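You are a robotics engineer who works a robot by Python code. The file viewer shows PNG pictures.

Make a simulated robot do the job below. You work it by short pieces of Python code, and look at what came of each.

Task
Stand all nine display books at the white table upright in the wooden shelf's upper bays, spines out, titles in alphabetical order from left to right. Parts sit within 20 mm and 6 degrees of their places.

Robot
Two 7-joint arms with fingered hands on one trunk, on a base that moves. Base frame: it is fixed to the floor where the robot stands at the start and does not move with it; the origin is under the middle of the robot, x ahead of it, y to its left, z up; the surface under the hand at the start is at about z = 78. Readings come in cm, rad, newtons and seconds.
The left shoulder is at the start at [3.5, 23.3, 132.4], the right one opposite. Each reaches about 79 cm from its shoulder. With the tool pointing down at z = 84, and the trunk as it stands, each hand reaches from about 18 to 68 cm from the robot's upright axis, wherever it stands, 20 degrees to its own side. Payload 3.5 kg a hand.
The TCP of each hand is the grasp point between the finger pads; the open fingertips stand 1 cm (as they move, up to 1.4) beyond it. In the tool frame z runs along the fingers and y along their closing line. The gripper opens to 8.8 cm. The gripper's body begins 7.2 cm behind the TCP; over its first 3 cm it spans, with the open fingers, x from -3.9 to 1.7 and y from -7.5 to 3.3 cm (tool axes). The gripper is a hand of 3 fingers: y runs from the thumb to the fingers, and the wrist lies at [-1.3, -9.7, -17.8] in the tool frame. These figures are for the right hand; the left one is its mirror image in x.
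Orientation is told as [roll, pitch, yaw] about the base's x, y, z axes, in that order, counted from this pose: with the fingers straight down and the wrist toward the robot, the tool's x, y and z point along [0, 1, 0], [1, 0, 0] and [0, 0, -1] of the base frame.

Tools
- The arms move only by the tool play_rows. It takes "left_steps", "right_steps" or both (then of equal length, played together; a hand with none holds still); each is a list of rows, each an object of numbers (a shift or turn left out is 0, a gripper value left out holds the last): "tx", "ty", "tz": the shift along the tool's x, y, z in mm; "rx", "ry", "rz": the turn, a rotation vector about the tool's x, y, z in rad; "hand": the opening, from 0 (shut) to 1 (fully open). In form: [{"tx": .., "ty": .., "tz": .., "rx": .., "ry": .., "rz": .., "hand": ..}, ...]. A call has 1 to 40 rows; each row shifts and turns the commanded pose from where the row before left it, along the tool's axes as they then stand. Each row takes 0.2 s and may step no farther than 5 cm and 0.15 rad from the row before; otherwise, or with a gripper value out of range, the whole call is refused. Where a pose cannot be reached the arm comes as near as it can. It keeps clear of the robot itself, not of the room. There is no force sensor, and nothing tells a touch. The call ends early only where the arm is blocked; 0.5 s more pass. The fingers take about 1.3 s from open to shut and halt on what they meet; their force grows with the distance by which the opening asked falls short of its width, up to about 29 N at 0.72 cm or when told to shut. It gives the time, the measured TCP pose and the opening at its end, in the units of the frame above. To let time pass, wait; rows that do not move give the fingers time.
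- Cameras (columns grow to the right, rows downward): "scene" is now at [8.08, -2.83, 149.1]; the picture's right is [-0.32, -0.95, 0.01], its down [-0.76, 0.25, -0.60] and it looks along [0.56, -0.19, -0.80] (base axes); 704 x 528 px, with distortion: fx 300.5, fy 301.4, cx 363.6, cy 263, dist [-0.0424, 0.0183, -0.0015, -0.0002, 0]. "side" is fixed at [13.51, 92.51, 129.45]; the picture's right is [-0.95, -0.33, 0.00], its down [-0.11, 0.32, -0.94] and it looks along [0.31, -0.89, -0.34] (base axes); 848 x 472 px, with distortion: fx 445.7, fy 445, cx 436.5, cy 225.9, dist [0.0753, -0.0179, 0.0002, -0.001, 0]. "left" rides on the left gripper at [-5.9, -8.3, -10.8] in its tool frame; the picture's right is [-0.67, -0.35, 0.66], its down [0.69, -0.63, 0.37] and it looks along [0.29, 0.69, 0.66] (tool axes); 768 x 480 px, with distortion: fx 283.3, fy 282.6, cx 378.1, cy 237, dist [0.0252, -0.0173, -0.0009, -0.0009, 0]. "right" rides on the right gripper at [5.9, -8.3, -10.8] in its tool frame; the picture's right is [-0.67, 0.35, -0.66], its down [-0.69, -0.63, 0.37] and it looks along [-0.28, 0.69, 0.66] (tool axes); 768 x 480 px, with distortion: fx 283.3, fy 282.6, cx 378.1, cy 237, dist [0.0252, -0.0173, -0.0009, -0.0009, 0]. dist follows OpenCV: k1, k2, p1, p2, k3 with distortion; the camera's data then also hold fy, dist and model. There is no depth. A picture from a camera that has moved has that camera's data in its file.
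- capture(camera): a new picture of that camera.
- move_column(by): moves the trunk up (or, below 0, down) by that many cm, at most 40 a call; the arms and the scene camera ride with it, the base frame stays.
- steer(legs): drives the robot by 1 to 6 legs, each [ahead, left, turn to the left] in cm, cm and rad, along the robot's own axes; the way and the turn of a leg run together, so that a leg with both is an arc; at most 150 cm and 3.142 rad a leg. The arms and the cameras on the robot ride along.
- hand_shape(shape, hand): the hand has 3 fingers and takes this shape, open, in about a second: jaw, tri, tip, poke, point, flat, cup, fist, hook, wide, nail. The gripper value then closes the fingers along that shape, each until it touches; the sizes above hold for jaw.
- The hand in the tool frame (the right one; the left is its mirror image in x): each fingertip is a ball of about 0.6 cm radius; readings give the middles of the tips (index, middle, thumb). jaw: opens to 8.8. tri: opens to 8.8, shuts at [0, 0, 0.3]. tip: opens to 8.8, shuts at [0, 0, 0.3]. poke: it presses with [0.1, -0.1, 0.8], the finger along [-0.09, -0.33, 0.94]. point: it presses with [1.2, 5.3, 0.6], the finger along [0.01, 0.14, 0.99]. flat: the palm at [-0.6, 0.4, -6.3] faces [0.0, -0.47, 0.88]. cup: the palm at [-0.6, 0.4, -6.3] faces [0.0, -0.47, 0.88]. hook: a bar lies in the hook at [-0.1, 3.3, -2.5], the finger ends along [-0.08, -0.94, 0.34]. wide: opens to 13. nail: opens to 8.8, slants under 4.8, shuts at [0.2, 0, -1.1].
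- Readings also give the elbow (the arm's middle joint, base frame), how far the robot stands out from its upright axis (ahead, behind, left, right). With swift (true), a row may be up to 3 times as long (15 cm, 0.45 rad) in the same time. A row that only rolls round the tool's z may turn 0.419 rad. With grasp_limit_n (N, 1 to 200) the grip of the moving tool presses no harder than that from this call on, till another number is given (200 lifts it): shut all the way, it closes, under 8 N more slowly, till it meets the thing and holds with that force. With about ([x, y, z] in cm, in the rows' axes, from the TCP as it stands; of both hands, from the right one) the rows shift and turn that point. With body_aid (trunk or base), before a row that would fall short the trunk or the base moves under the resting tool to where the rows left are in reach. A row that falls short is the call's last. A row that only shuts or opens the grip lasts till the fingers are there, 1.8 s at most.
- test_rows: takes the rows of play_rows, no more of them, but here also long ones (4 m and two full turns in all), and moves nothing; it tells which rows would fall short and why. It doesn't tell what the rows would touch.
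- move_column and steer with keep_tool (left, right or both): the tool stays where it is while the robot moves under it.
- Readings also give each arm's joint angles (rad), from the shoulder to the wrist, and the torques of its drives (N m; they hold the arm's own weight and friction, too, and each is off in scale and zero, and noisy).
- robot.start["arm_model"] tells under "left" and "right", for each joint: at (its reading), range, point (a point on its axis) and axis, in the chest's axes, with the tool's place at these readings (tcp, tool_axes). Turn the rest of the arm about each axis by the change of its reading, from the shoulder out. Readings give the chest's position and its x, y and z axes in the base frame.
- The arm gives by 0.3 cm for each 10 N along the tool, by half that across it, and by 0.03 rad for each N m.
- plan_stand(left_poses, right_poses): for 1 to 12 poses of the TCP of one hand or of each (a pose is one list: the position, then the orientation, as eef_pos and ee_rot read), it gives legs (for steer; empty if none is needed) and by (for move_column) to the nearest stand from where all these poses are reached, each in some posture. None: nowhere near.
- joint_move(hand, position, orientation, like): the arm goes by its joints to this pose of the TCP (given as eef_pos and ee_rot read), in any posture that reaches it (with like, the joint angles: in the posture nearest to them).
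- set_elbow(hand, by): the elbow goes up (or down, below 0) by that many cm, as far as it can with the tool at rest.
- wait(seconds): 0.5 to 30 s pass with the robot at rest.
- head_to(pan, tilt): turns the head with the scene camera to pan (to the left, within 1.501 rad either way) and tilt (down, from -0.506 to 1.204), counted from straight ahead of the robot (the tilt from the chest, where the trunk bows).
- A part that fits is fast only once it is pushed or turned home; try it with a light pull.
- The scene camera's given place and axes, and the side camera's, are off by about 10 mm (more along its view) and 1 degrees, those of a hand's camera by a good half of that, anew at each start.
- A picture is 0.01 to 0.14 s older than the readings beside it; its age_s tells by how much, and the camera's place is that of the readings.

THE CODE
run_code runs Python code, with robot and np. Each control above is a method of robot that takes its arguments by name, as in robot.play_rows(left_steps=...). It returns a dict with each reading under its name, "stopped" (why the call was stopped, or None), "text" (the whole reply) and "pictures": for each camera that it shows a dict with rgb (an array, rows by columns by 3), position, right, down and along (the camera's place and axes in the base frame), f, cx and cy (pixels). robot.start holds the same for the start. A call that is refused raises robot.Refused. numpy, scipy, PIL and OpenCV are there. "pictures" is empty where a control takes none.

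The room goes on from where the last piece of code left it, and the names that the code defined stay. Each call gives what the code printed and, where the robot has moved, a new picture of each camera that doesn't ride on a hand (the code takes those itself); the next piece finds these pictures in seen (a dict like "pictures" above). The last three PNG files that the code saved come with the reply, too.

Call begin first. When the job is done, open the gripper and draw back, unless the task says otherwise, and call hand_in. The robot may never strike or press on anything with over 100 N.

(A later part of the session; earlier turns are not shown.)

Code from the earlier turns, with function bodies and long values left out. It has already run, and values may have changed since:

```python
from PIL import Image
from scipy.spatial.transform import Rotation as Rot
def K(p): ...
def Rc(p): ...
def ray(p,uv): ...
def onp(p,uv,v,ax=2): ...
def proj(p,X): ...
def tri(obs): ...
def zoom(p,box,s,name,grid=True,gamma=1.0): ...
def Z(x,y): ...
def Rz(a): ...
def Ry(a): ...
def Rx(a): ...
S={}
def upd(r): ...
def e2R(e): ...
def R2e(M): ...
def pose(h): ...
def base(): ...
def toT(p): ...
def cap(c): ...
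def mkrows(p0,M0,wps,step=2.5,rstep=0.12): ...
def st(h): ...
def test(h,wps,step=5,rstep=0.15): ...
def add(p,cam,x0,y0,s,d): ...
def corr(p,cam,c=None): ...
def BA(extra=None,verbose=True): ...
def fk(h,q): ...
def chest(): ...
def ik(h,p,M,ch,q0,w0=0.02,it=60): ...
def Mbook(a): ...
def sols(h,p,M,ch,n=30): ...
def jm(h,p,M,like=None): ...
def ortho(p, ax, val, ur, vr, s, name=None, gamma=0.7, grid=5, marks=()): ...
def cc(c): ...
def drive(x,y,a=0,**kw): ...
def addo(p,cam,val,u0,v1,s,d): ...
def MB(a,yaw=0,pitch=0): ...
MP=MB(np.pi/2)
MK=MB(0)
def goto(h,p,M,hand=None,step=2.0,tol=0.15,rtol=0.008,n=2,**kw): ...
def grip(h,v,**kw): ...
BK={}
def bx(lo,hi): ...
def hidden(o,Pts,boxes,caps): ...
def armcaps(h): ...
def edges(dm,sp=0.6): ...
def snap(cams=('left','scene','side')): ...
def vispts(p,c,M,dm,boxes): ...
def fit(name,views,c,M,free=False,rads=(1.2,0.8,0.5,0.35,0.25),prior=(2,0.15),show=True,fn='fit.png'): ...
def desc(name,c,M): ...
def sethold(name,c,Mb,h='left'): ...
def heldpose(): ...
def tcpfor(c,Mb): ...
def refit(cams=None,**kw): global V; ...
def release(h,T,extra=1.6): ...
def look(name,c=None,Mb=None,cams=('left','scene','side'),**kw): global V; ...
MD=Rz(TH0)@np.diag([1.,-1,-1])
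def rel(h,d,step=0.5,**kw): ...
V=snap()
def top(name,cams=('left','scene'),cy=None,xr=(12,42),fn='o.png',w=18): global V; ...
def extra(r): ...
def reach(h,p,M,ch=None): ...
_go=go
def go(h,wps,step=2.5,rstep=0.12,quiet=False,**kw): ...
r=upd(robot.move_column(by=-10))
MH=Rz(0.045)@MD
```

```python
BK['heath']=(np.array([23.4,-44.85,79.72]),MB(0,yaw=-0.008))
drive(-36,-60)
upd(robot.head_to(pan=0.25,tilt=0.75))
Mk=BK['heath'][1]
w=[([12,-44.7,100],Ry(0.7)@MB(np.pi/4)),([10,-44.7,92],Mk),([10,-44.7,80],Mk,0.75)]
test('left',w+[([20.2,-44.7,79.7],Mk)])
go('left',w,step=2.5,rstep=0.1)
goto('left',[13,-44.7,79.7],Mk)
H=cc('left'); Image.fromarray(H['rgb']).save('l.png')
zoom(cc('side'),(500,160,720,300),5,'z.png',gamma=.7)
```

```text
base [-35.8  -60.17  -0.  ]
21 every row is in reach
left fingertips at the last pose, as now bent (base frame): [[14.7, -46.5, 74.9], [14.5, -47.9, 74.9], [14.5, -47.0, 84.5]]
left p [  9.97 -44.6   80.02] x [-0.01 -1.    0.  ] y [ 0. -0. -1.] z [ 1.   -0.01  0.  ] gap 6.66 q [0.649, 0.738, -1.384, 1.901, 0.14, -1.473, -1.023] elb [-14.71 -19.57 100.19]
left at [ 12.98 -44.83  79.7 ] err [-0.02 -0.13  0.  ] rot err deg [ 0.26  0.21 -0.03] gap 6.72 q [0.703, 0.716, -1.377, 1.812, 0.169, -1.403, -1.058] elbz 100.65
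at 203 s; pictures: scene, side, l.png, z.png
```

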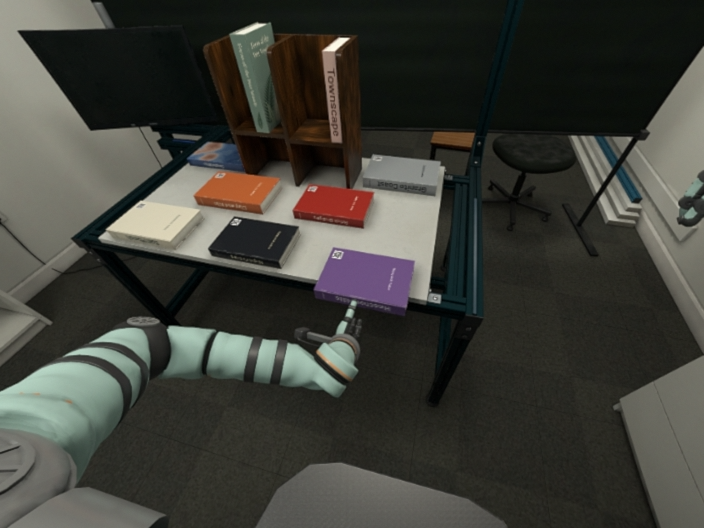

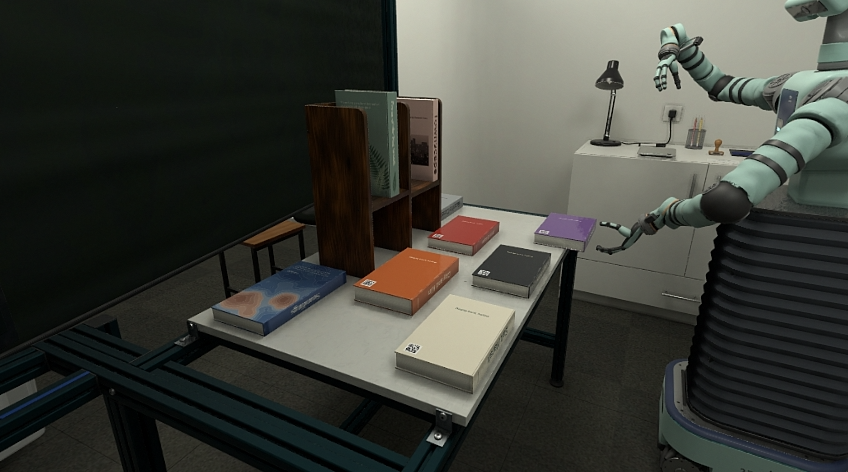

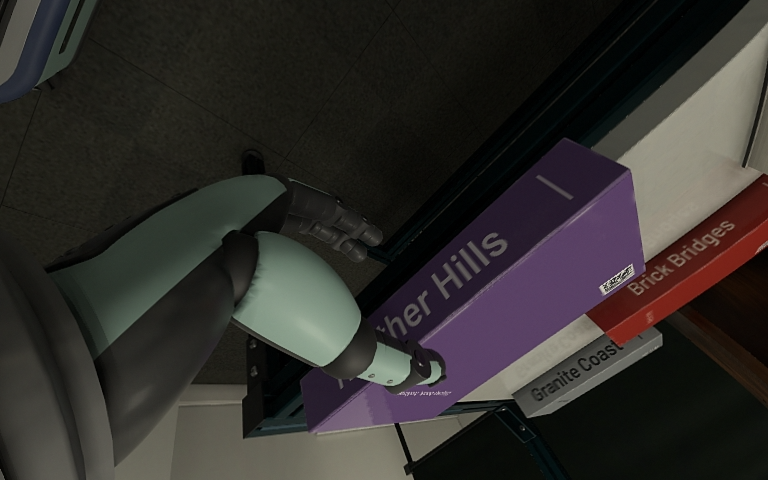

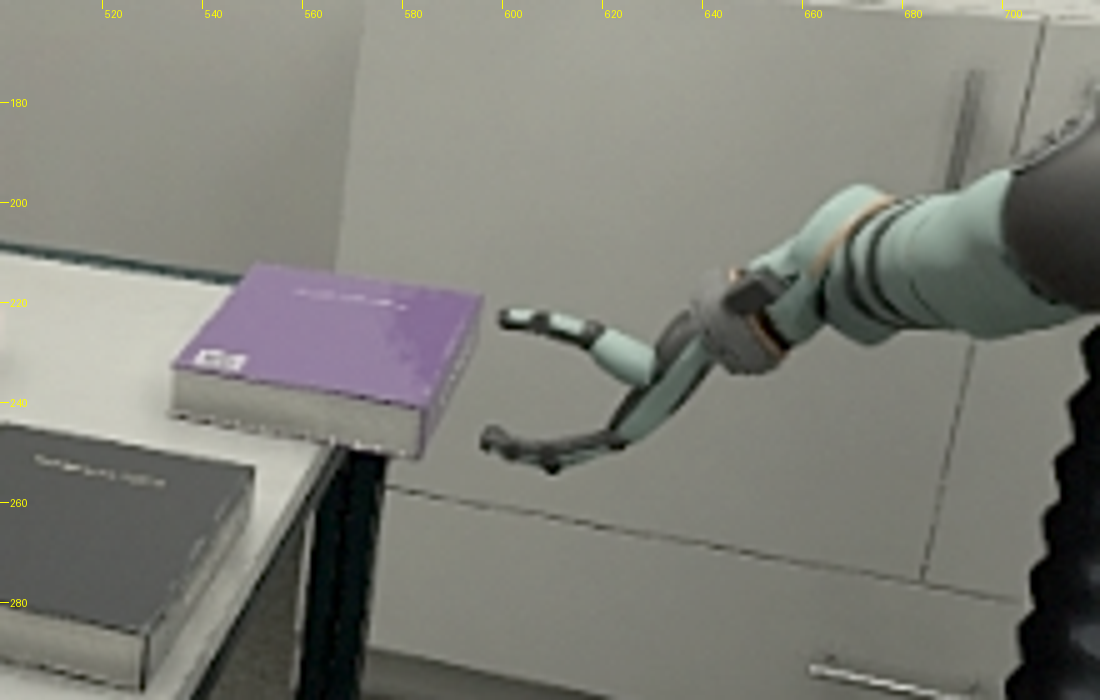

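```python
ortho(H,0,15.95,(-30,-60),(72,88),25,'o.png',grid=1)
goto('left',[20.15,-44.75,79.72],Mk,step=0.8)
grip('left',0,grasp_limit_n=200)
c,Mb=BK['heath']; sethold('heath',c,Mb)
rel('left',[0.5,0,2.0],step=0.4)
upd(robot.wait(seconds=0.5))
refit(); print(S['left_fingertips'])
```

```text
left at [ 20.21 -44.78  79.7 ] err [ 0.06 -0.03 -0.02] rot err deg [-0.2   0.09  0.03] gap 6.72 q [0.833, 0.654, -1.372, 1.564, 0.211, -1.192, -1.138] elbz 102.37
gap 2.32 [[-0.34, 1.9, 0.25], [1.04, 1.97, 0.36], [0.04, -2.15, 0.23]] None [ 20.22 -44.75  79.69]
 in hand t [ 0.06 -0.04  3.18] rot [0.09 0.09 0.04]
left p [ 21.05 -44.9   81.62] x [-0.01 -1.   -0.  ] y [ 0.  0. -1.] z [ 1.   -0.01  0.  ] gap 2.23 q [0.859, 0.677, -1.353, 1.609, 0.265, -1.227, -1.162] elb [ -9.28 -22.3  102.92]
heath c [ 23.84 -45.3   81.81] dims [22.4   3.35 14.85] n [135, 150, 165] medres 0.28
 heath: lean(top right+) 90.1 pitch(top in+) -1.2 yaw -0.3; min [ 16.21 -56.63  80.1 ] max [ 31.47 -33.97  83.53]
 in hand t [ 0.38 -0.19  2.81] rot [0.13 0.24 0.03]
[[-0.17, 1.91, 0.29], [1.01, 1.88, 0.33], [0.19, -2.19, 0.14]]
at 210 s; pictures: scene, side, o.png
```

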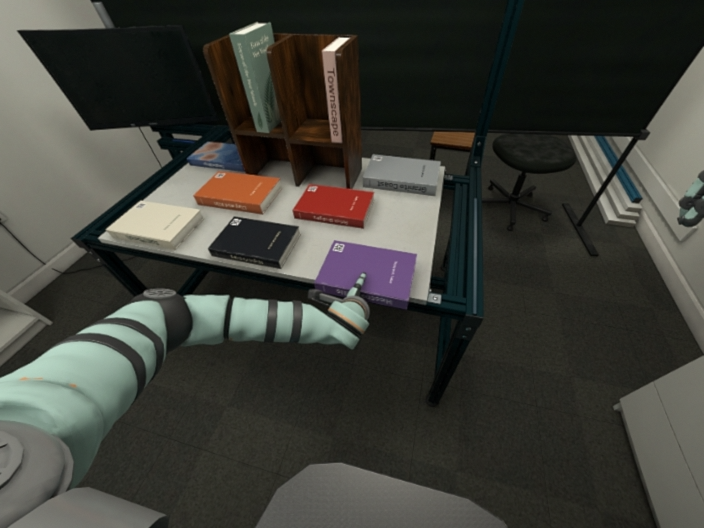

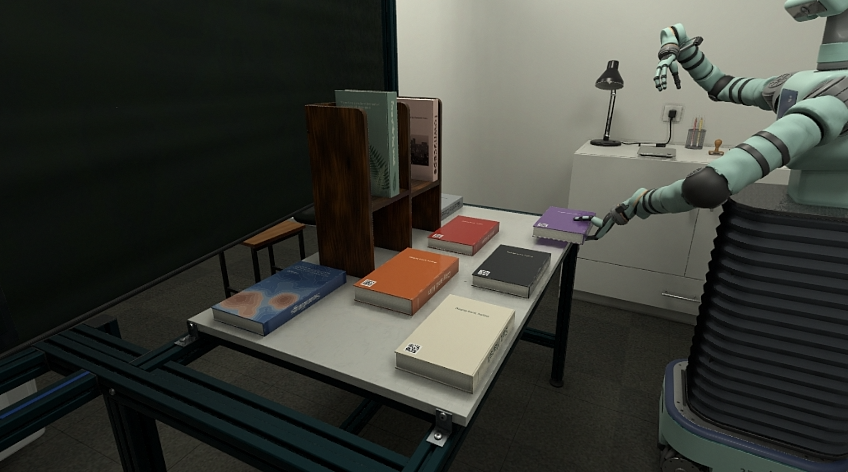

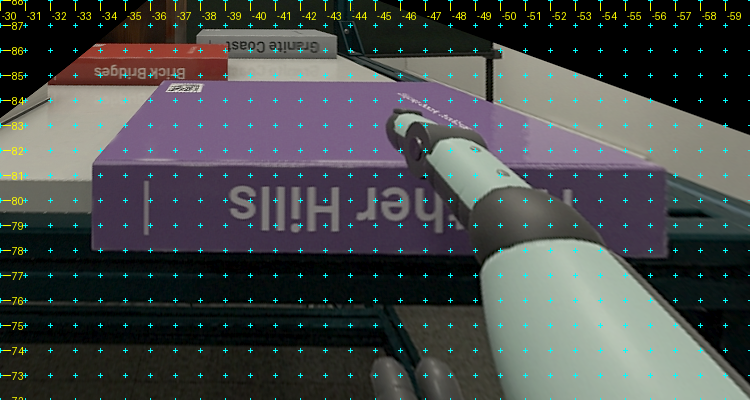

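```python
def carry(bx_,by_,z=106):
    p,M=pose('left'); go('left',[([p[0],p[1],p[2]+5],M),([p[0]+2,p[1],z],M)],step=1.5,quiet=True)
    b=base(); drive((b[0]+bx_)/2,(b[1]+by_)/2)
    b=base(); p,M=pose('left'); go('left',[([b[0]+51,b[1]+17,z],M)],step=1.5,quiet=True)
    drive(bx_,by_); st('left')
carry(-7,-31)
upd(robot.head_to(pan=0.25,tilt=0.55))
Mu=Ry(-0.05)@MP
w=[tcpfor([48,-13.6,109.5],Mu)]
test('left',w)
go('left',w,step=1,rstep=0.05)
refit();
```

```text
base [-21.33 -45.07   0.  ]
base [ -6.83 -31.44  -0.  ]
left p [ 44.07 -13.62 105.95] x [-0.01 -1.    0.  ] y [-0. -0. -1.] z [ 1.   -0.01 -0.  ] gap 2.2 q [1.14, 1.059, -1.098, 2.334, 1.037, -1.82, -1.079] elb [ 19.72  13.24 116.07]
11 every row is in reach
left fingertips at the last pose, as now bent (base frame): [[43.2, -21.3, 109.0], [43.2, -21.1, 110.0], [43.7, -17.1, 108.5]]
left p [ 45.22 -13.76 109.07] x [-0.04 -0.    1.  ] y [-0. -1. -0.] z [ 1.   -0.    0.04] gap 2.16 q [0.389, 0.96, -0.41, 2.199, 0.368, -0.377, -0.754] elb [  7.29  16.04 103.43]
heath c [ 48.12 -13.56 108.84] dims [22.4   3.35 14.85] n [137, 170, 182] medres 0.33
 heath: lean(top right+) -4.4 pitch(top in+) 3.7 yaw -0.3; min [ 39.98 -16.18  97.1 ] max [ 56.26 -10.94 120.59]
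 in hand t [-0.35 -0.21  2.89] rot [-0.34 -6.06 -4.47]
at 228 s; pictures: scene, side, fit.png
```

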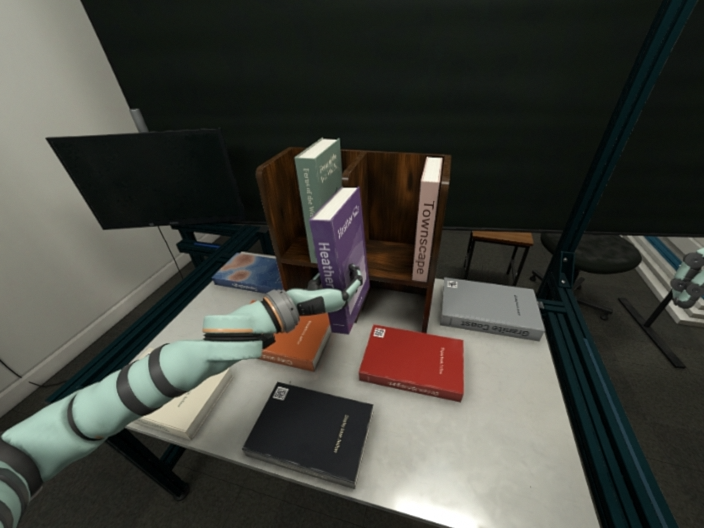

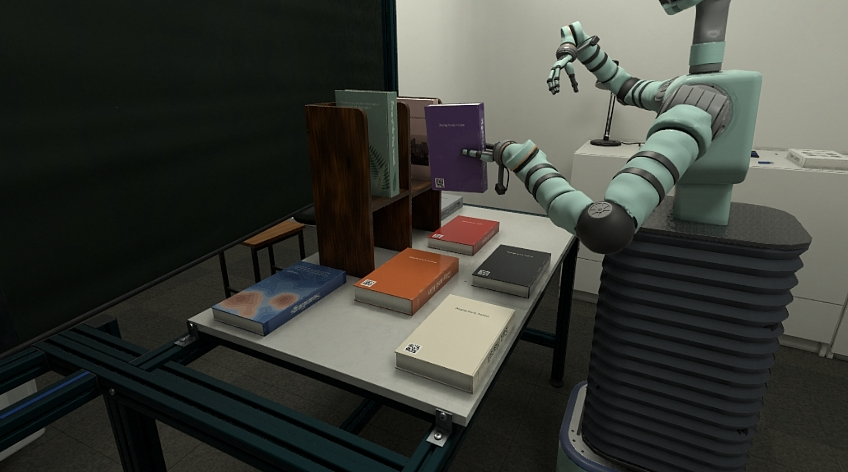

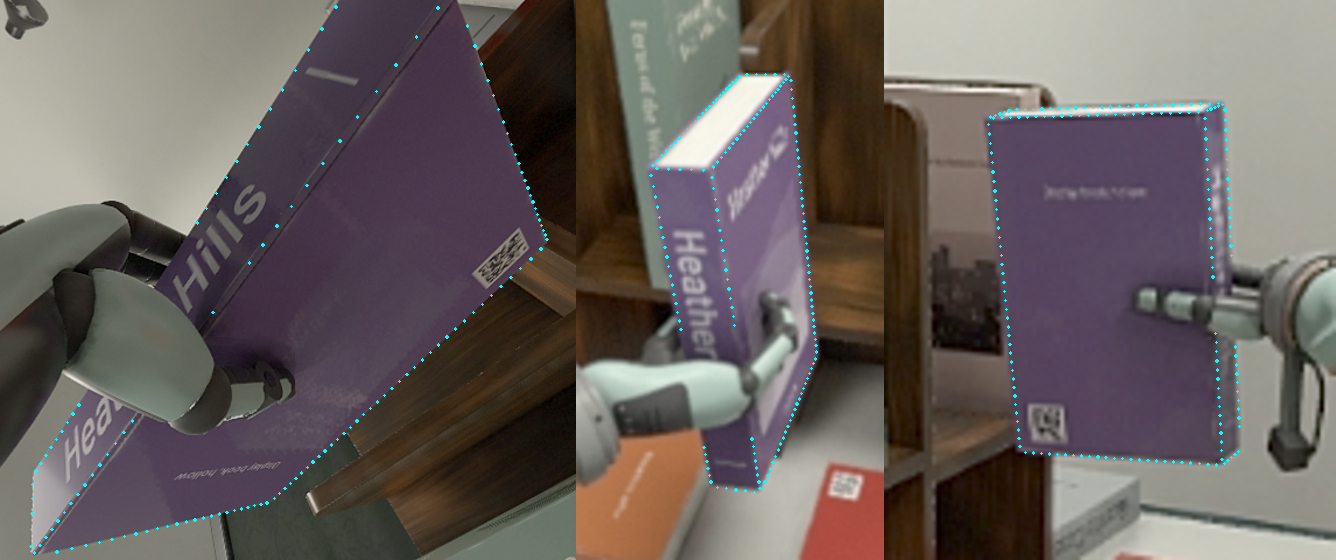

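```python
go('left',[tcpfor([49,-13.8,108.4],MP),tcpfor([52,-13.8,108.3],MP)],step=0.6,rstep=0.02)
c,Mb,_=refit(show=False)
e=np.degrees(Rot.from_matrix(Mb@MP.T).as_rotvec())
if abs(e[0])<3 and abs(e[1])<4:
    go('left',[tcpfor([52.5,-13.8,108.2],MP),tcpfor([61,-13.8,108.0],MP)],step=0.6,rstep=0.02)
    refit(); print(S['left_fingertips'])
```

```text
left p [ 49.02 -14.1  108.43] x [-0.11 -0.08  0.99] y [-0.   -1.   -0.08] z [ 0.99 -0.01  0.11] gap 2.21 q [0.503, 0.942, -0.499, 2.044, 0.311, -0.286, -0.833] elb [ 10.41  15.13 103.84]
heath c [ 52.07 -14.05 107.86] dims [22.4   3.35 14.85] n [75, 152, 150] medres 0.49
 heath: lean(top right+) -5.5 pitch(top in+) 11.7 yaw 0.5; min [ 42.51 -16.83  95.28] max [ 61.63 -11.27 120.44]
 in hand t [-0.91 -0.01  2.97] rot [  0.37 -18.06  -9.97]
at 231 s; pictures: scene, side
```

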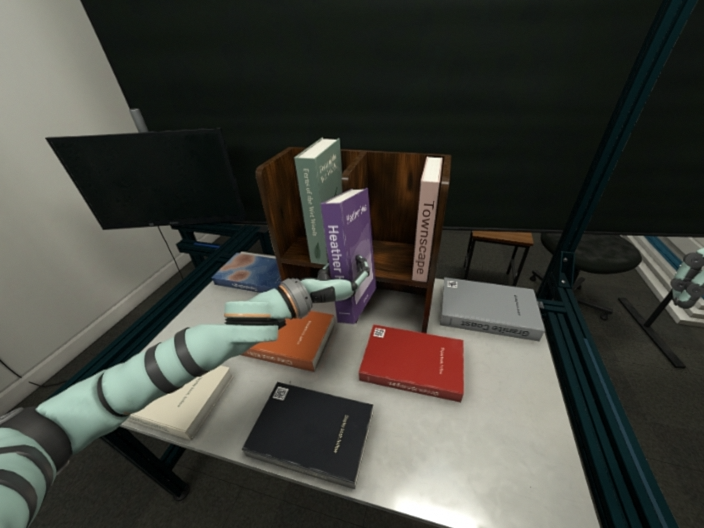

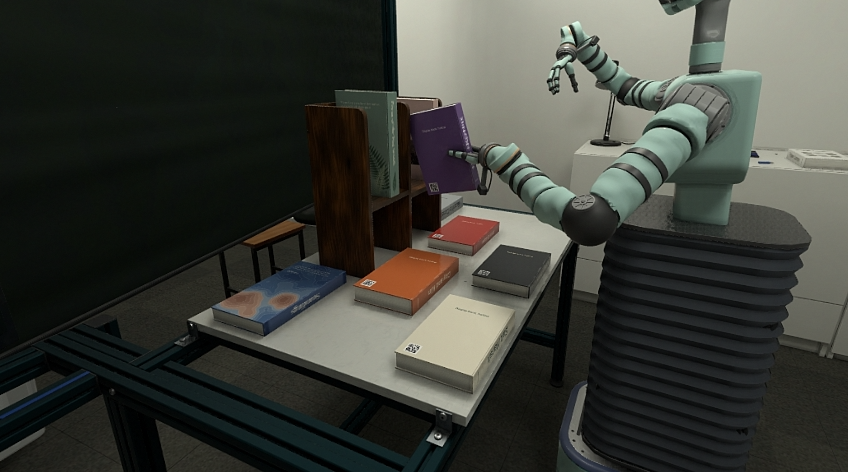

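```python
refit(); print(S['left_fingertips'],S['left_finger_gap'])
Image.fromarray((255*(V[0]['rgb']/255.)**.6).astype(np.uint8)).save('l.png')
zoom(V[1],(290,220,400,330),8,'z.png',gamma=.6)
```

```text
heath c [ 52.11 -13.86 107.82] dims [22.4   3.35 14.85] n [121, 170, 151] medres 0.28
 heath: lean(top right+) -7.3 pitch(top in+) 13.4 yaw -1.7; min [ 42.25 -17.26  95.1 ] max [ 61.96 -10.45 120.53]
 in hand t [-0.97 -0.2   3.  ] rot [ -1.88 -19.61 -11.93]
[[-0.05, 1.68, 0.3], [0.74, 1.66, 0.27], [-0.52, -2.43, 0.27]] 2.21
at 231 s; pictures: fit.png, l.png, z.png
```

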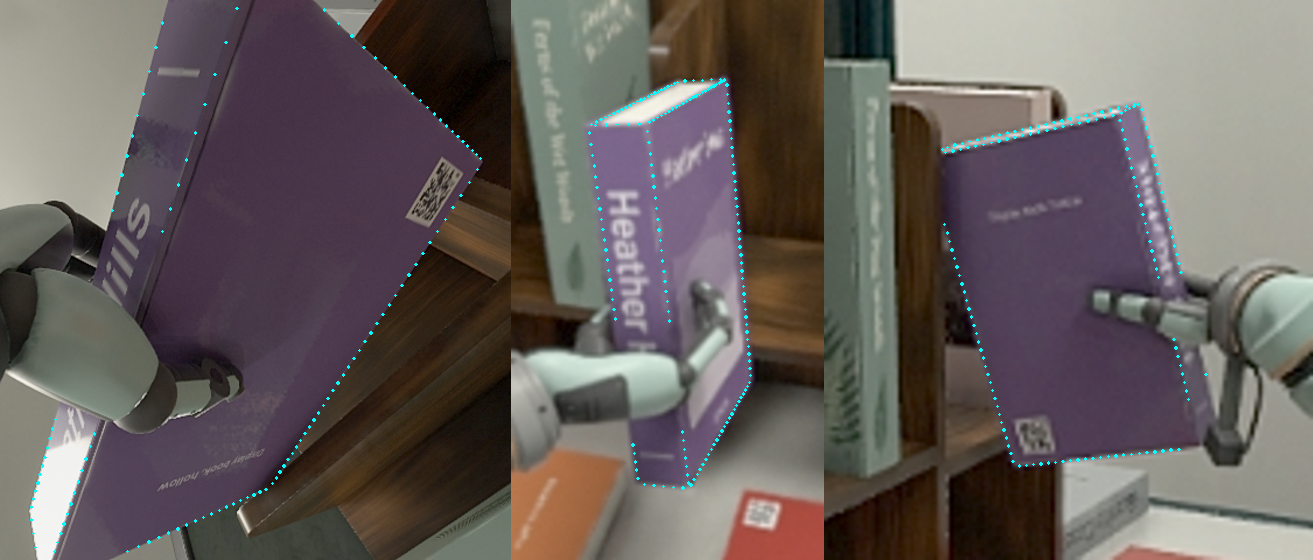

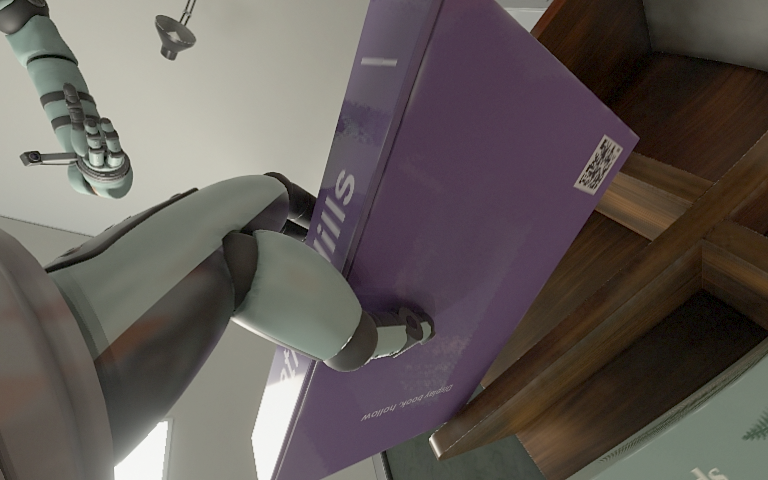

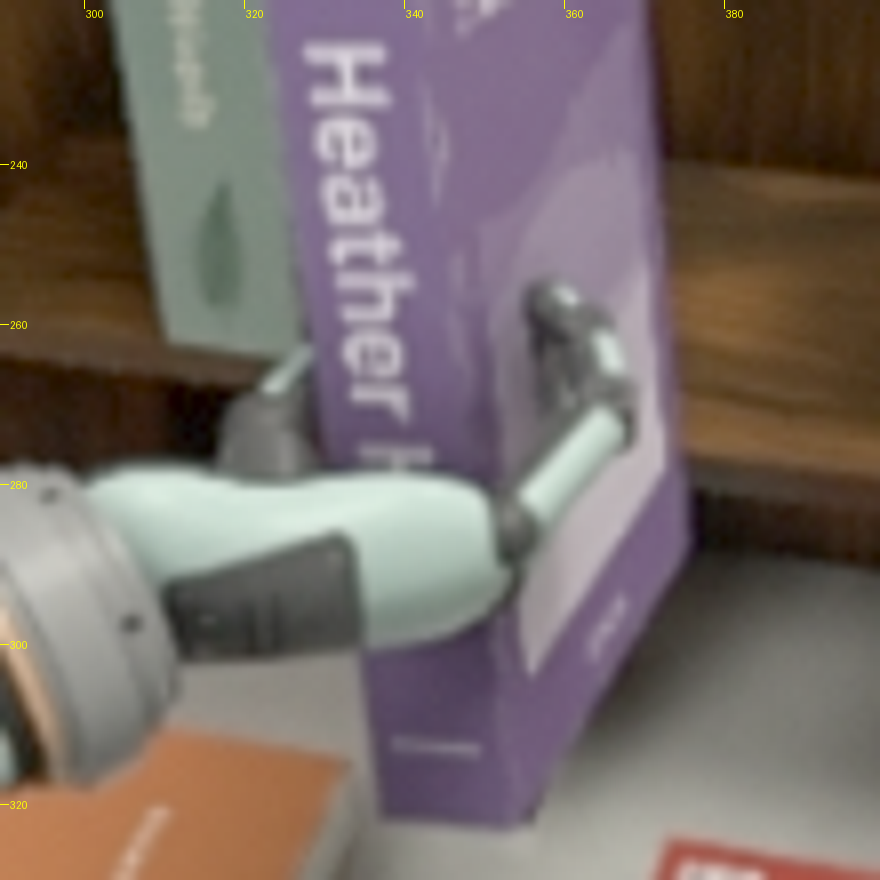

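```python
c,Mb=heldpose()
Mq=Ry(np.radians(10))@MP
go('left',[tcpfor(c+[-0.5,-2,0.8],Mb),tcpfor([52,-17.5,109.8],Mq)],step=0.8,rstep=0.03)
refit(); print(S['left_fingertips'],S['left_finger_gap'])
```

```text
left p [ 49.24 -17.97 110.06] x [-0.17 -0.21  0.96] y [ 0.02 -0.98 -0.21] z [ 0.99 -0.01  0.17] gap 2.25 q [0.609, 0.883, -0.574, 2.084, 0.288, -0.487, -0.852] elb [ 13.02  13.06 103.79]
heath c [ 52.15 -17.39 109.6 ] dims [22.4   3.35 14.85] n [128, 141, 138] medres 0.27
 heath: lean(top right+) 4.7 pitch(top in+) 12.7 yaw 1.6; min [ 42.42 -20.16  96.94] max [ 61.88 -14.63 122.25]
 in hand t [-1.05 -0.4   2.78] rot [ -0.85 -22.42  -7.2 ]
[[-0.13, 1.76, 0.32], [0.78, 1.64, 0.38], [-0.18, -2.27, 0.22]] 2.25
at 233 s; pictures: scene, side, fit.png
```

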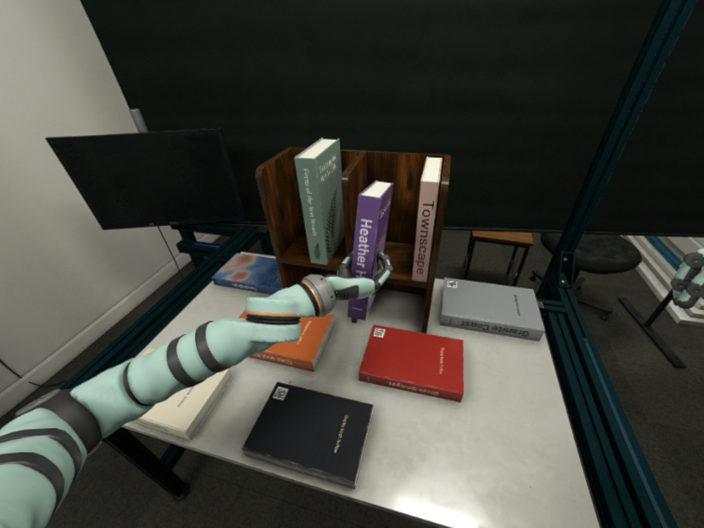

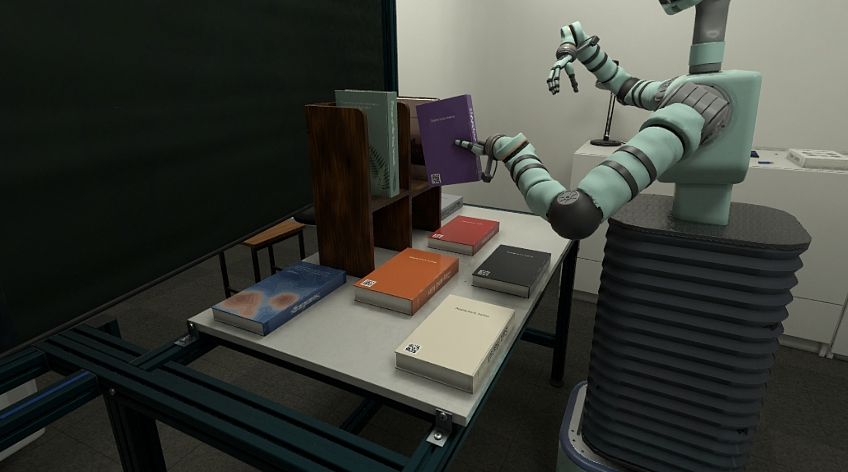

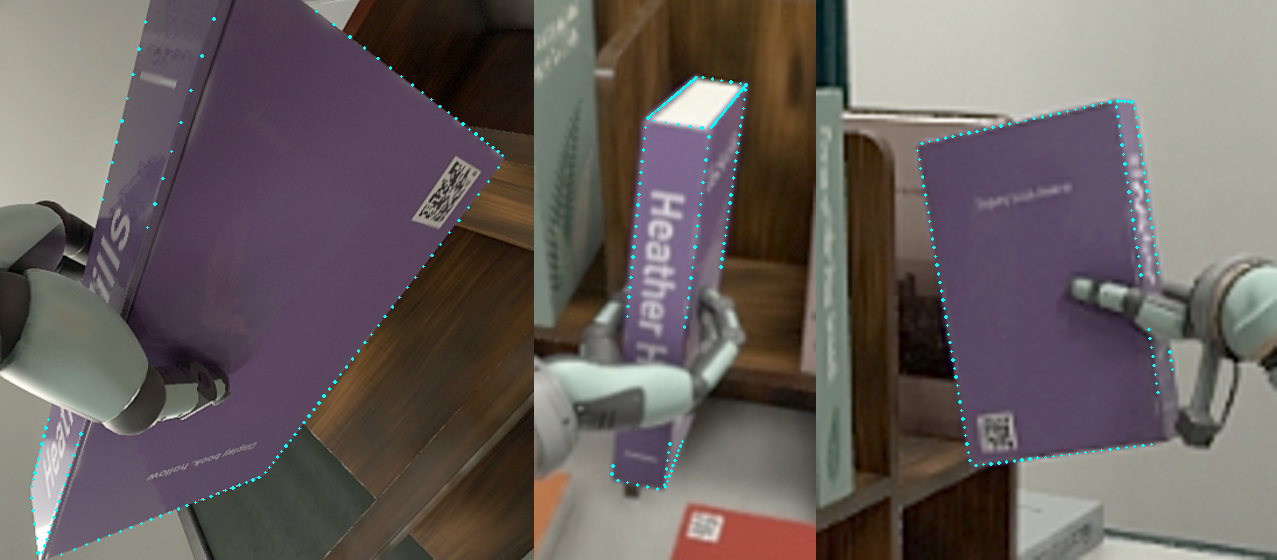

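```python
Mq=Rx(np.radians(1.5))@Ry(np.radians(11))@MP
go('left',[tcpfor([53,-17.5,109.7],Mq),tcpfor([64,-17.5,109.5],Mq)],step=0.9,rstep=0.03)
refit(); print(S['left_fingertips'],S['left_finger_gap'])
```

```text
left p [ 60.78 -17.82 109.82] x [-0.2  -0.15  0.97] y [ 0.01 -0.99 -0.15] z [ 0.98 -0.02  0.2 ] gap 2.23 q [0.894, 0.784, -0.724, 1.541, 0.237, -0.094, -0.915] elb [ 19.54   8.79 106.96]
heath c [ 63.88 -17.31 109.37] dims [22.4   3.35 14.85] n [128, 147, 73] medres 0.3
 heath: lean(top right+) 4.2 pitch(top in+) 13.7 yaw 2.2; min [ 53.96 -20.05  96.64] max [ 73.8  -14.58 122.1 ]
 in hand t [-1.13 -0.39  2.94] rot [  0.62 -25.31  -4.25]
[[-0.44, 1.85, 0.28], [0.79, 1.76, 0.35], [-0.12, -2.36, 0.16]] 2.23
at 237 s; pictures: scene, side, fit.png
```

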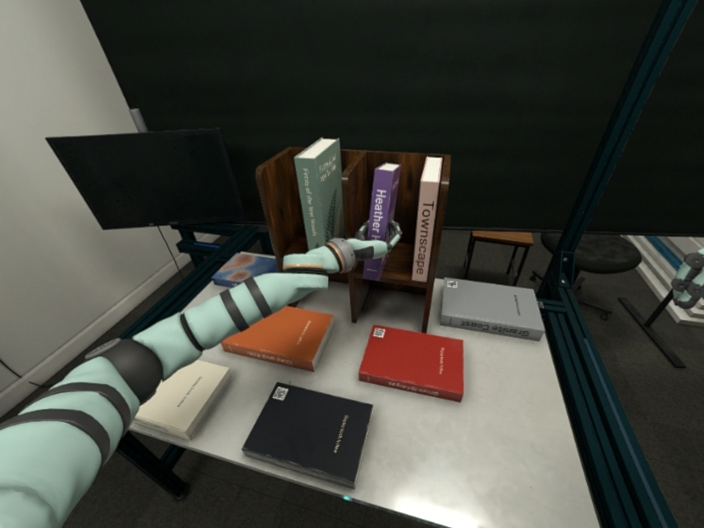

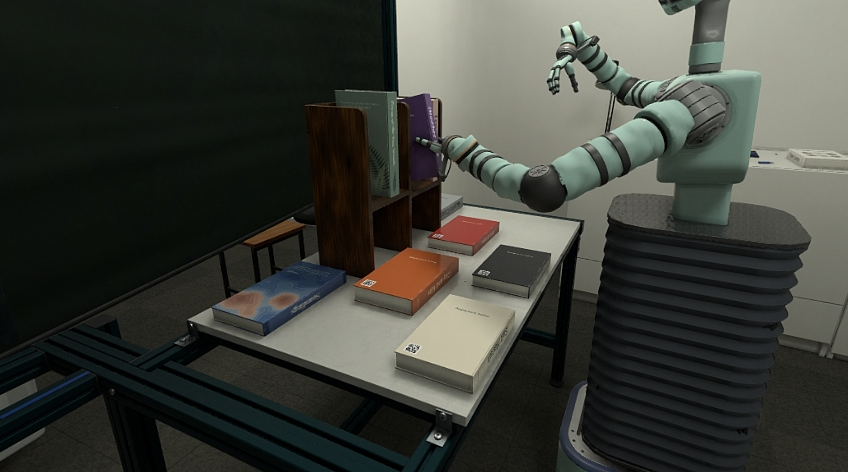

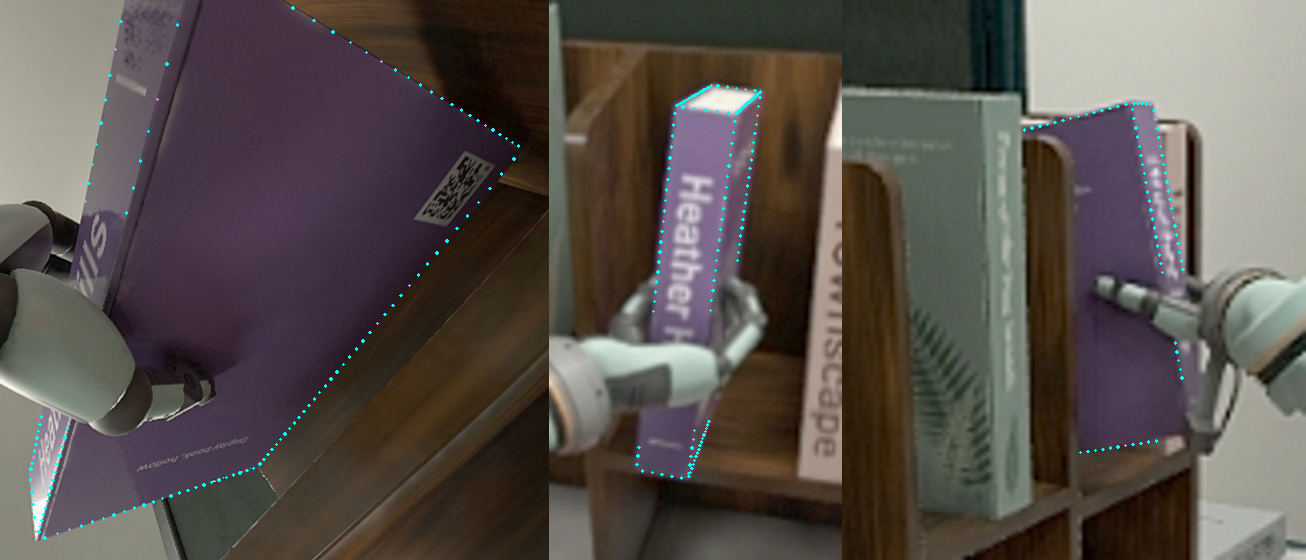

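```python
Mq=Ry(np.radians(7))@MP
go('left',[tcpfor([64.3,-17.3,108.4],Mq)],step=0.4,rstep=0.025)
p,M=pose('left'); pf,_=tcpfor([64.4,-17.3,107.05],MP)
go('left',[(pf,M)],step=0.3)
c,Mb=heldpose(); V=snap(); c,Mb,_=fit('heath',V,[64.4,-17.3,107.05],MP); desc('heath',c,Mb); sethold('heath',c,Mb)
print(S['left_fingertips'],S['left_finger_gap'])
```

```text
left p [ 61.36 -17.65 108.67] x [-0.31 -0.07  0.95] y [-0.01 -1.   -0.07] z [ 0.95 -0.03  0.31] gap 2.23 q [0.805, 0.663, -0.613, 1.424, 0.096, 0.148, -1.054] elb [ 18.91   6.73 103.16]
left p [ 61.17 -17.73 106.75] x [-0.32 -0.07  0.95] y [-0.01 -1.   -0.07] z [ 0.95 -0.03  0.32] gap 2.25 q [0.775, 0.63, -0.602, 1.391, 0.065, 0.194, -1.091] elb [ 18.23   6.02 102.43]
heath c [ 64.01 -17.25 107.16] dims [22.4   3.35 14.85] n [127, 137, 82] medres 0.28
 heath: lean(top right+) 4.1 pitch(top in+) -0.2 yaw 1.7; min [ 56.52 -19.89  95.84] max [ 71.5  -14.6  118.48]
 in hand t [-0.55 -0.52  2.81] rot [  1.64 -18.39   0.2 ]
[[-0.44, 1.85, 0.28], [0.79, 1.76, 0.35], [0.1, -2.29, 0.18]] 2.25
at 240 s; pictures: scene, side, fit.png
```

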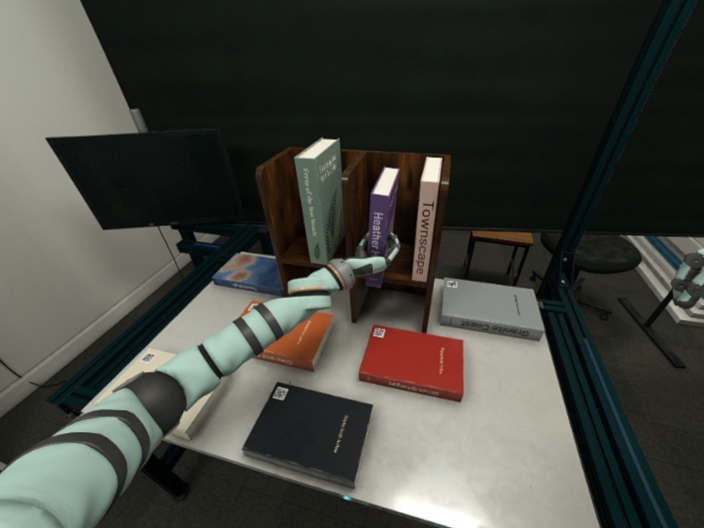

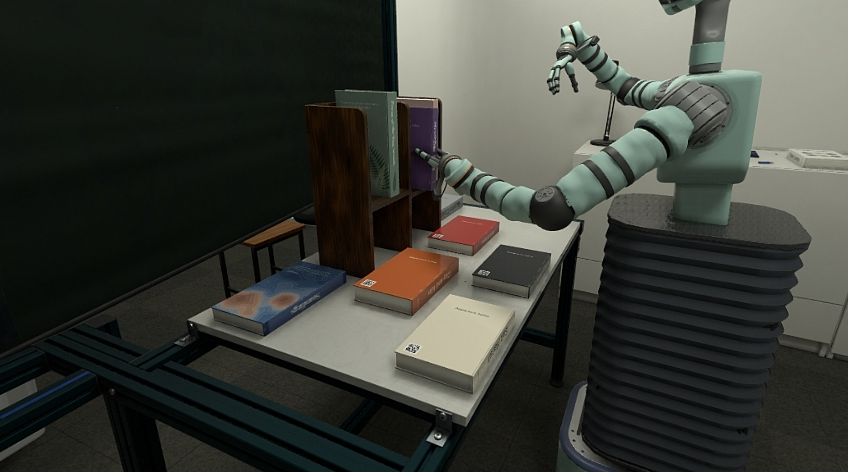

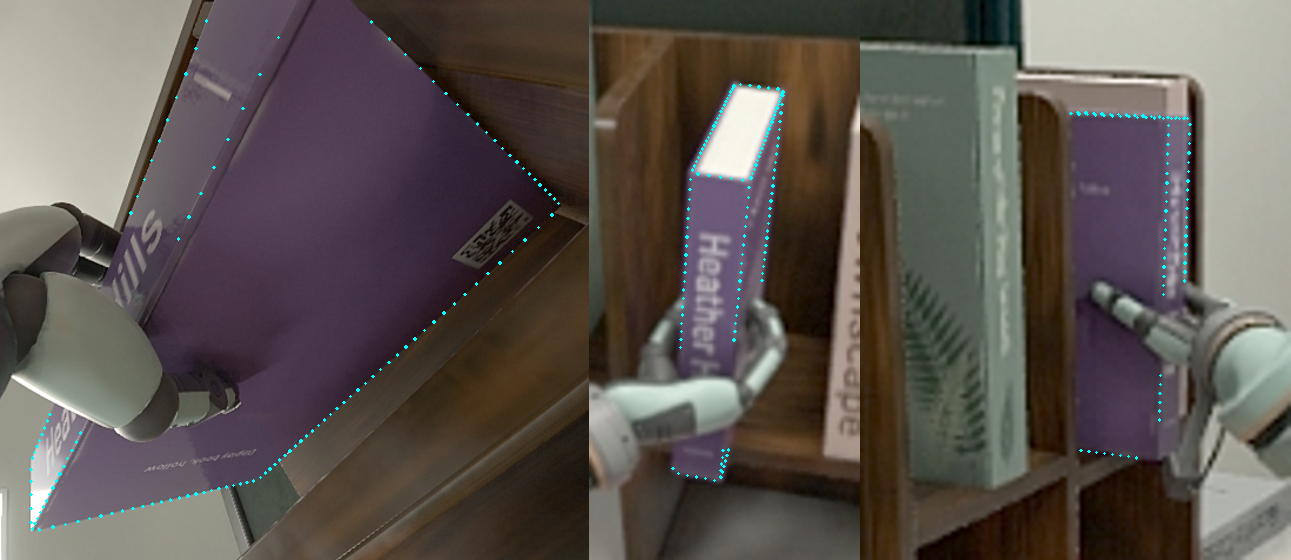

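```python
go('left',[tcpfor([64.0,-16.45,107.05],MP)],step=0.3,rstep=0.02)
c,Mb,_=refit(show=False)
release('left',3.35,1.8)
look('heath',c,Mb);
```

```text
left p [ 61.12 -16.78 106.81] x [-0.31  0.01  0.95] y [-0.04 -1.   -0.  ] z [ 0.95 -0.03  0.31] gap 2.26 q [0.768, 0.639, -0.595, 1.365, 0.077, 0.278, -1.072] elb [ 18.     6.55 102.4 ]
heath c [ 64.03 -16.49 107.04] dims [22.4   3.35 14.85] n [130, 152, 79] medres 0.29
 heath: lean(top right+) -0.4 pitch(top in+) -0.2 yaw -0.5; min [ 56.55 -18.34  95.81] max [ 71.51 -14.64 118.27]
 in hand t [-0.68 -0.4   2.83] rot [  1.29 -17.78  -0.21]
gap 5.28 [[-0.54, 3.18, 0.41], [0.93, 3.18, 0.28], [0.01, -3.28, 0.3]]
heath c [ 64.07 -16.65 106.95] dims [22.4   3.35 14.85] n [99, 143, 79] medres 0.3
 heath: lean(top right+) 0.6 pitch(top in+) -0.2 yaw -0.4; min [ 56.58 -18.54  95.7 ] max [ 71.56 -14.75 118.2 ]
at 243 s; pictures: scene, side, fit.png
```

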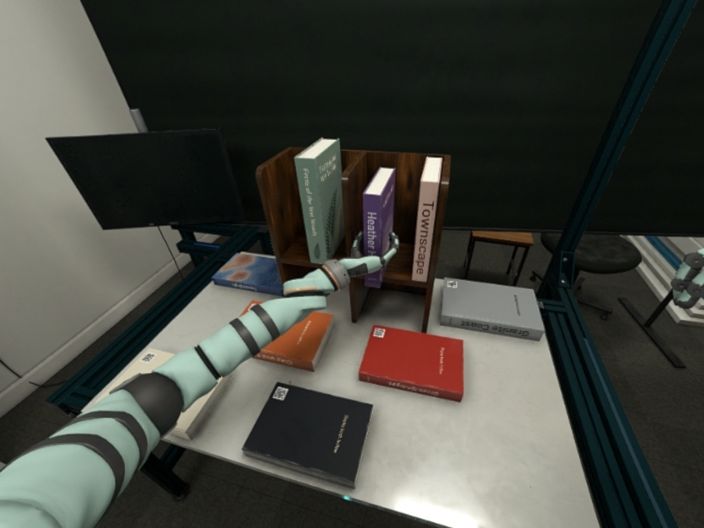

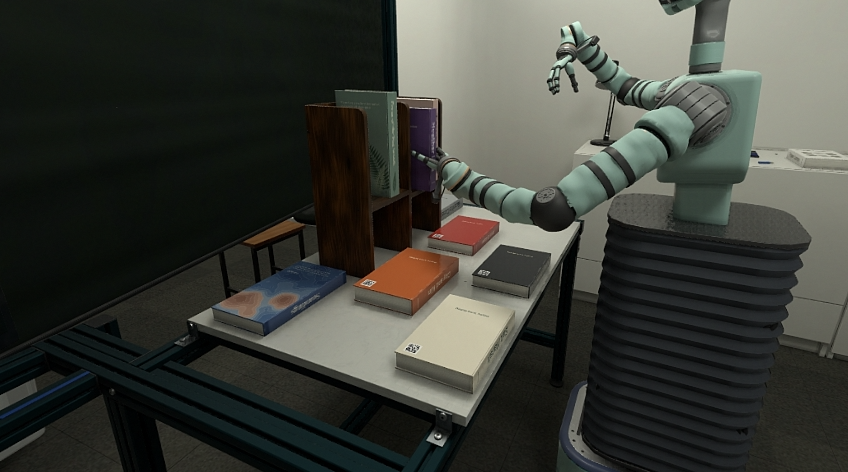

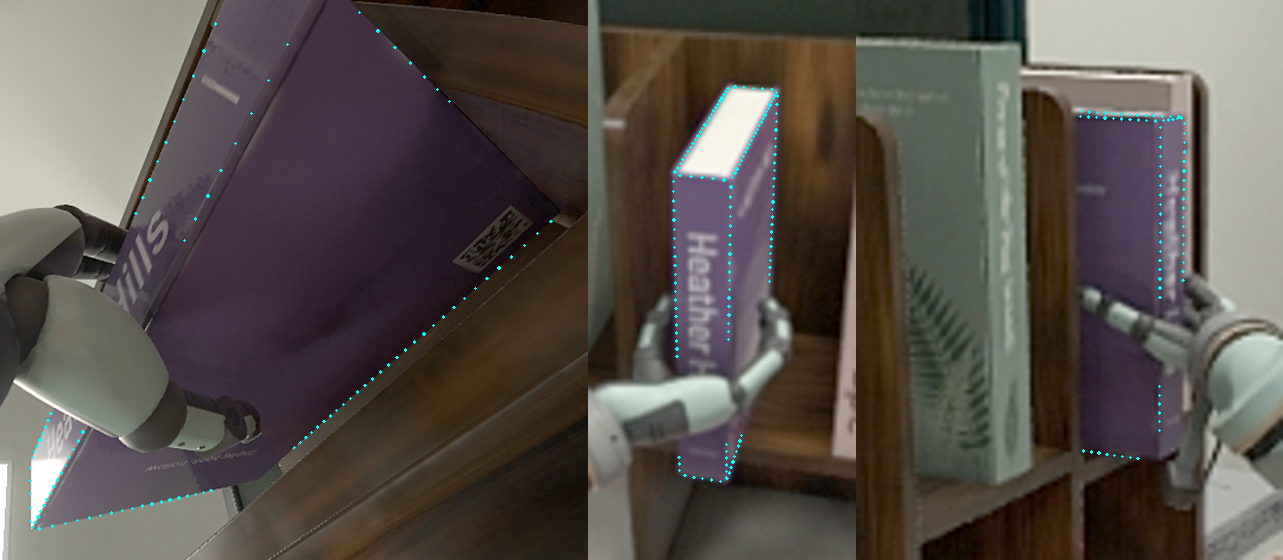

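```python
for sh in['tri','tip','wide','nail','cup','hook','jaw']:
    r=upd(robot.hand_shape(shape=sh,hand='right'))
    out=[]
    for a in(1.0,0.6,0.35,0.15):
        upd(robot.play_rows(right_steps=[dict(hand=a)])); out.append((a,S['right_finger_gap'],S['right_fingertips']))
    print(sh)
    for o in out: print('   ',o)
upd(robot.play_rows(right_steps=[dict(hand=0.9)]));
```

```text
tri
    (1.0, 8.56, [[0.8, 4.95, 0.24], [-0.67, 4.97, 0.28], [0.0, -5.02, 0.09]])
    (0.6, 5.08, [[0.66, 3.2, 0.33], [-0.72, 3.24, 0.32], [0.09, -3.26, 0.15]])
    (0.35, 2.93, [[0.68, 2.09, 0.28], [-0.68, 2.14, 0.27], [-0.05, -2.15, 0.21]])
    (0.15, 1.34, [[0.8, 1.18, 0.27], [-0.71, 1.27, 0.28], [-0.06, -1.25, 0.2]])
tip
    (1.0, 8.6, [[-0.01, 4.89, 0.19], [-0.7, -0.32, -3.9], [-0.1, -5.05, 0.08]])
    (0.6, 5.2, [[0.01, 3.17, 0.29], [-0.72, -0.34, -4.01], [-0.01, -3.27, 0.17]])
    (0.35, 3.02, [[0.04, 2.17, 0.38], [-0.72, -0.34, -4.01], [0.07, -2.23, 0.22]])
    (0.15, 1.2, [[0.04, 1.16, 0.32], [-0.72, -0.34, -4.01], [-0.03, -1.24, 0.22]])
wide
    (1.0, 13.02, [[0.47, 6.97, -1.28], [-1.04, 6.94, -1.06], [-0.05, -7.09, -1.31]])
    (0.6, 7.79, [[0.5, 4.47, 0.33], [-0.91, 4.56, 0.3], [-0.06, -4.64, 0.31]])
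    (0.35, 4.49, [[0.56, 2.79, 0.29], [-0.83, 2.91, 0.23], [-0.03, -2.86, 0.19]])
    (0.15, 1.66, [[0.49, 1.42, 0.42], [-0.91, 1.55, 0.32], [0.02, -1.61, 0.36]])
nail
    (1.0, 8.81, [[-0.03, 4.94, 0.16], [-0.76, -0.36, -3.96], [0.08, -4.95, 0.04]])
    (0.6, 5.15, [[0.04, 3.27, -0.78], [-0.69, -0.29, -3.97], [0.03, -3.25, -0.91]])
    (0.35, 3.05, [[0.1, 2.02, -1.12], [-0.73, -0.22, -4.02], [0.16, -2.22, -1.27]])
    (0.15, 1.29, [[0.22, 1.25, -1.01], [-0.83, -0.35, -3.88], [0.23, -1.25, -1.08]])
cup
    (1.0, 5.99, [[1.64, 8.24, -2.44], [-0.76, 9.17, -2.02], [4.52, 3.43, -2.93]])
    (0.6, 3.48, [[1.46, 7.27, -1.42], [-0.76, 8.17, -0.93], [4.52, 3.43, -2.93]])
    (0.35, 2.15, [[1.41, 6.49, -0.8], [-0.74, 7.29, -0.21], [4.62, 3.35, -2.92]])
    (0.15, 0.76, [[1.15, 5.52, -0.24], [-0.8, 6.08, 0.45], [4.43, 3.4, -2.96]])
hook
    (1.0, 4.01, [[0.69, 2.74, -1.43], [-0.88, 3.1, -0.92], [4.08, 4.07, -3.58]])
    (0.6, 2.37, [[0.48, 1.1, -2.49], [-0.8, 1.34, -2.11], [3.98, 4.12, -3.53]])
    (0.35, 1.38, [[0.61, 0.7, -3.31], [-0.85, 0.74, -3.11], [4.09, 4.05, -3.46]])
    (0.15, 0.6, [[0.64, 0.38, -3.99], [-0.89, 0.3, -3.8], [4.09, 4.05, -3.46]])
jaw
    (1.0, 8.03, [[0.5, 5.01, 0.27], [-0.91, 5.06, 0.41], [0.01, -5.07, 0.08]])
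    (0.6, 5.26, [[0.4, 3.25, 0.31], [-0.98, 3.37, 0.32], [0.08, -3.26, 0.29]])
    (0.35, 2.95, [[0.51, 2.12, 0.26], [-0.89, 2.1, 0.34], [0.02, -2.08, 0.24]])
    (0.15, 1.19, [[0.47, 0.82, 0.2], [-0.81, 1.17, 0.32], [0.12, -0.59, -0.02]])
at 286 s; pictures: scene, side
```

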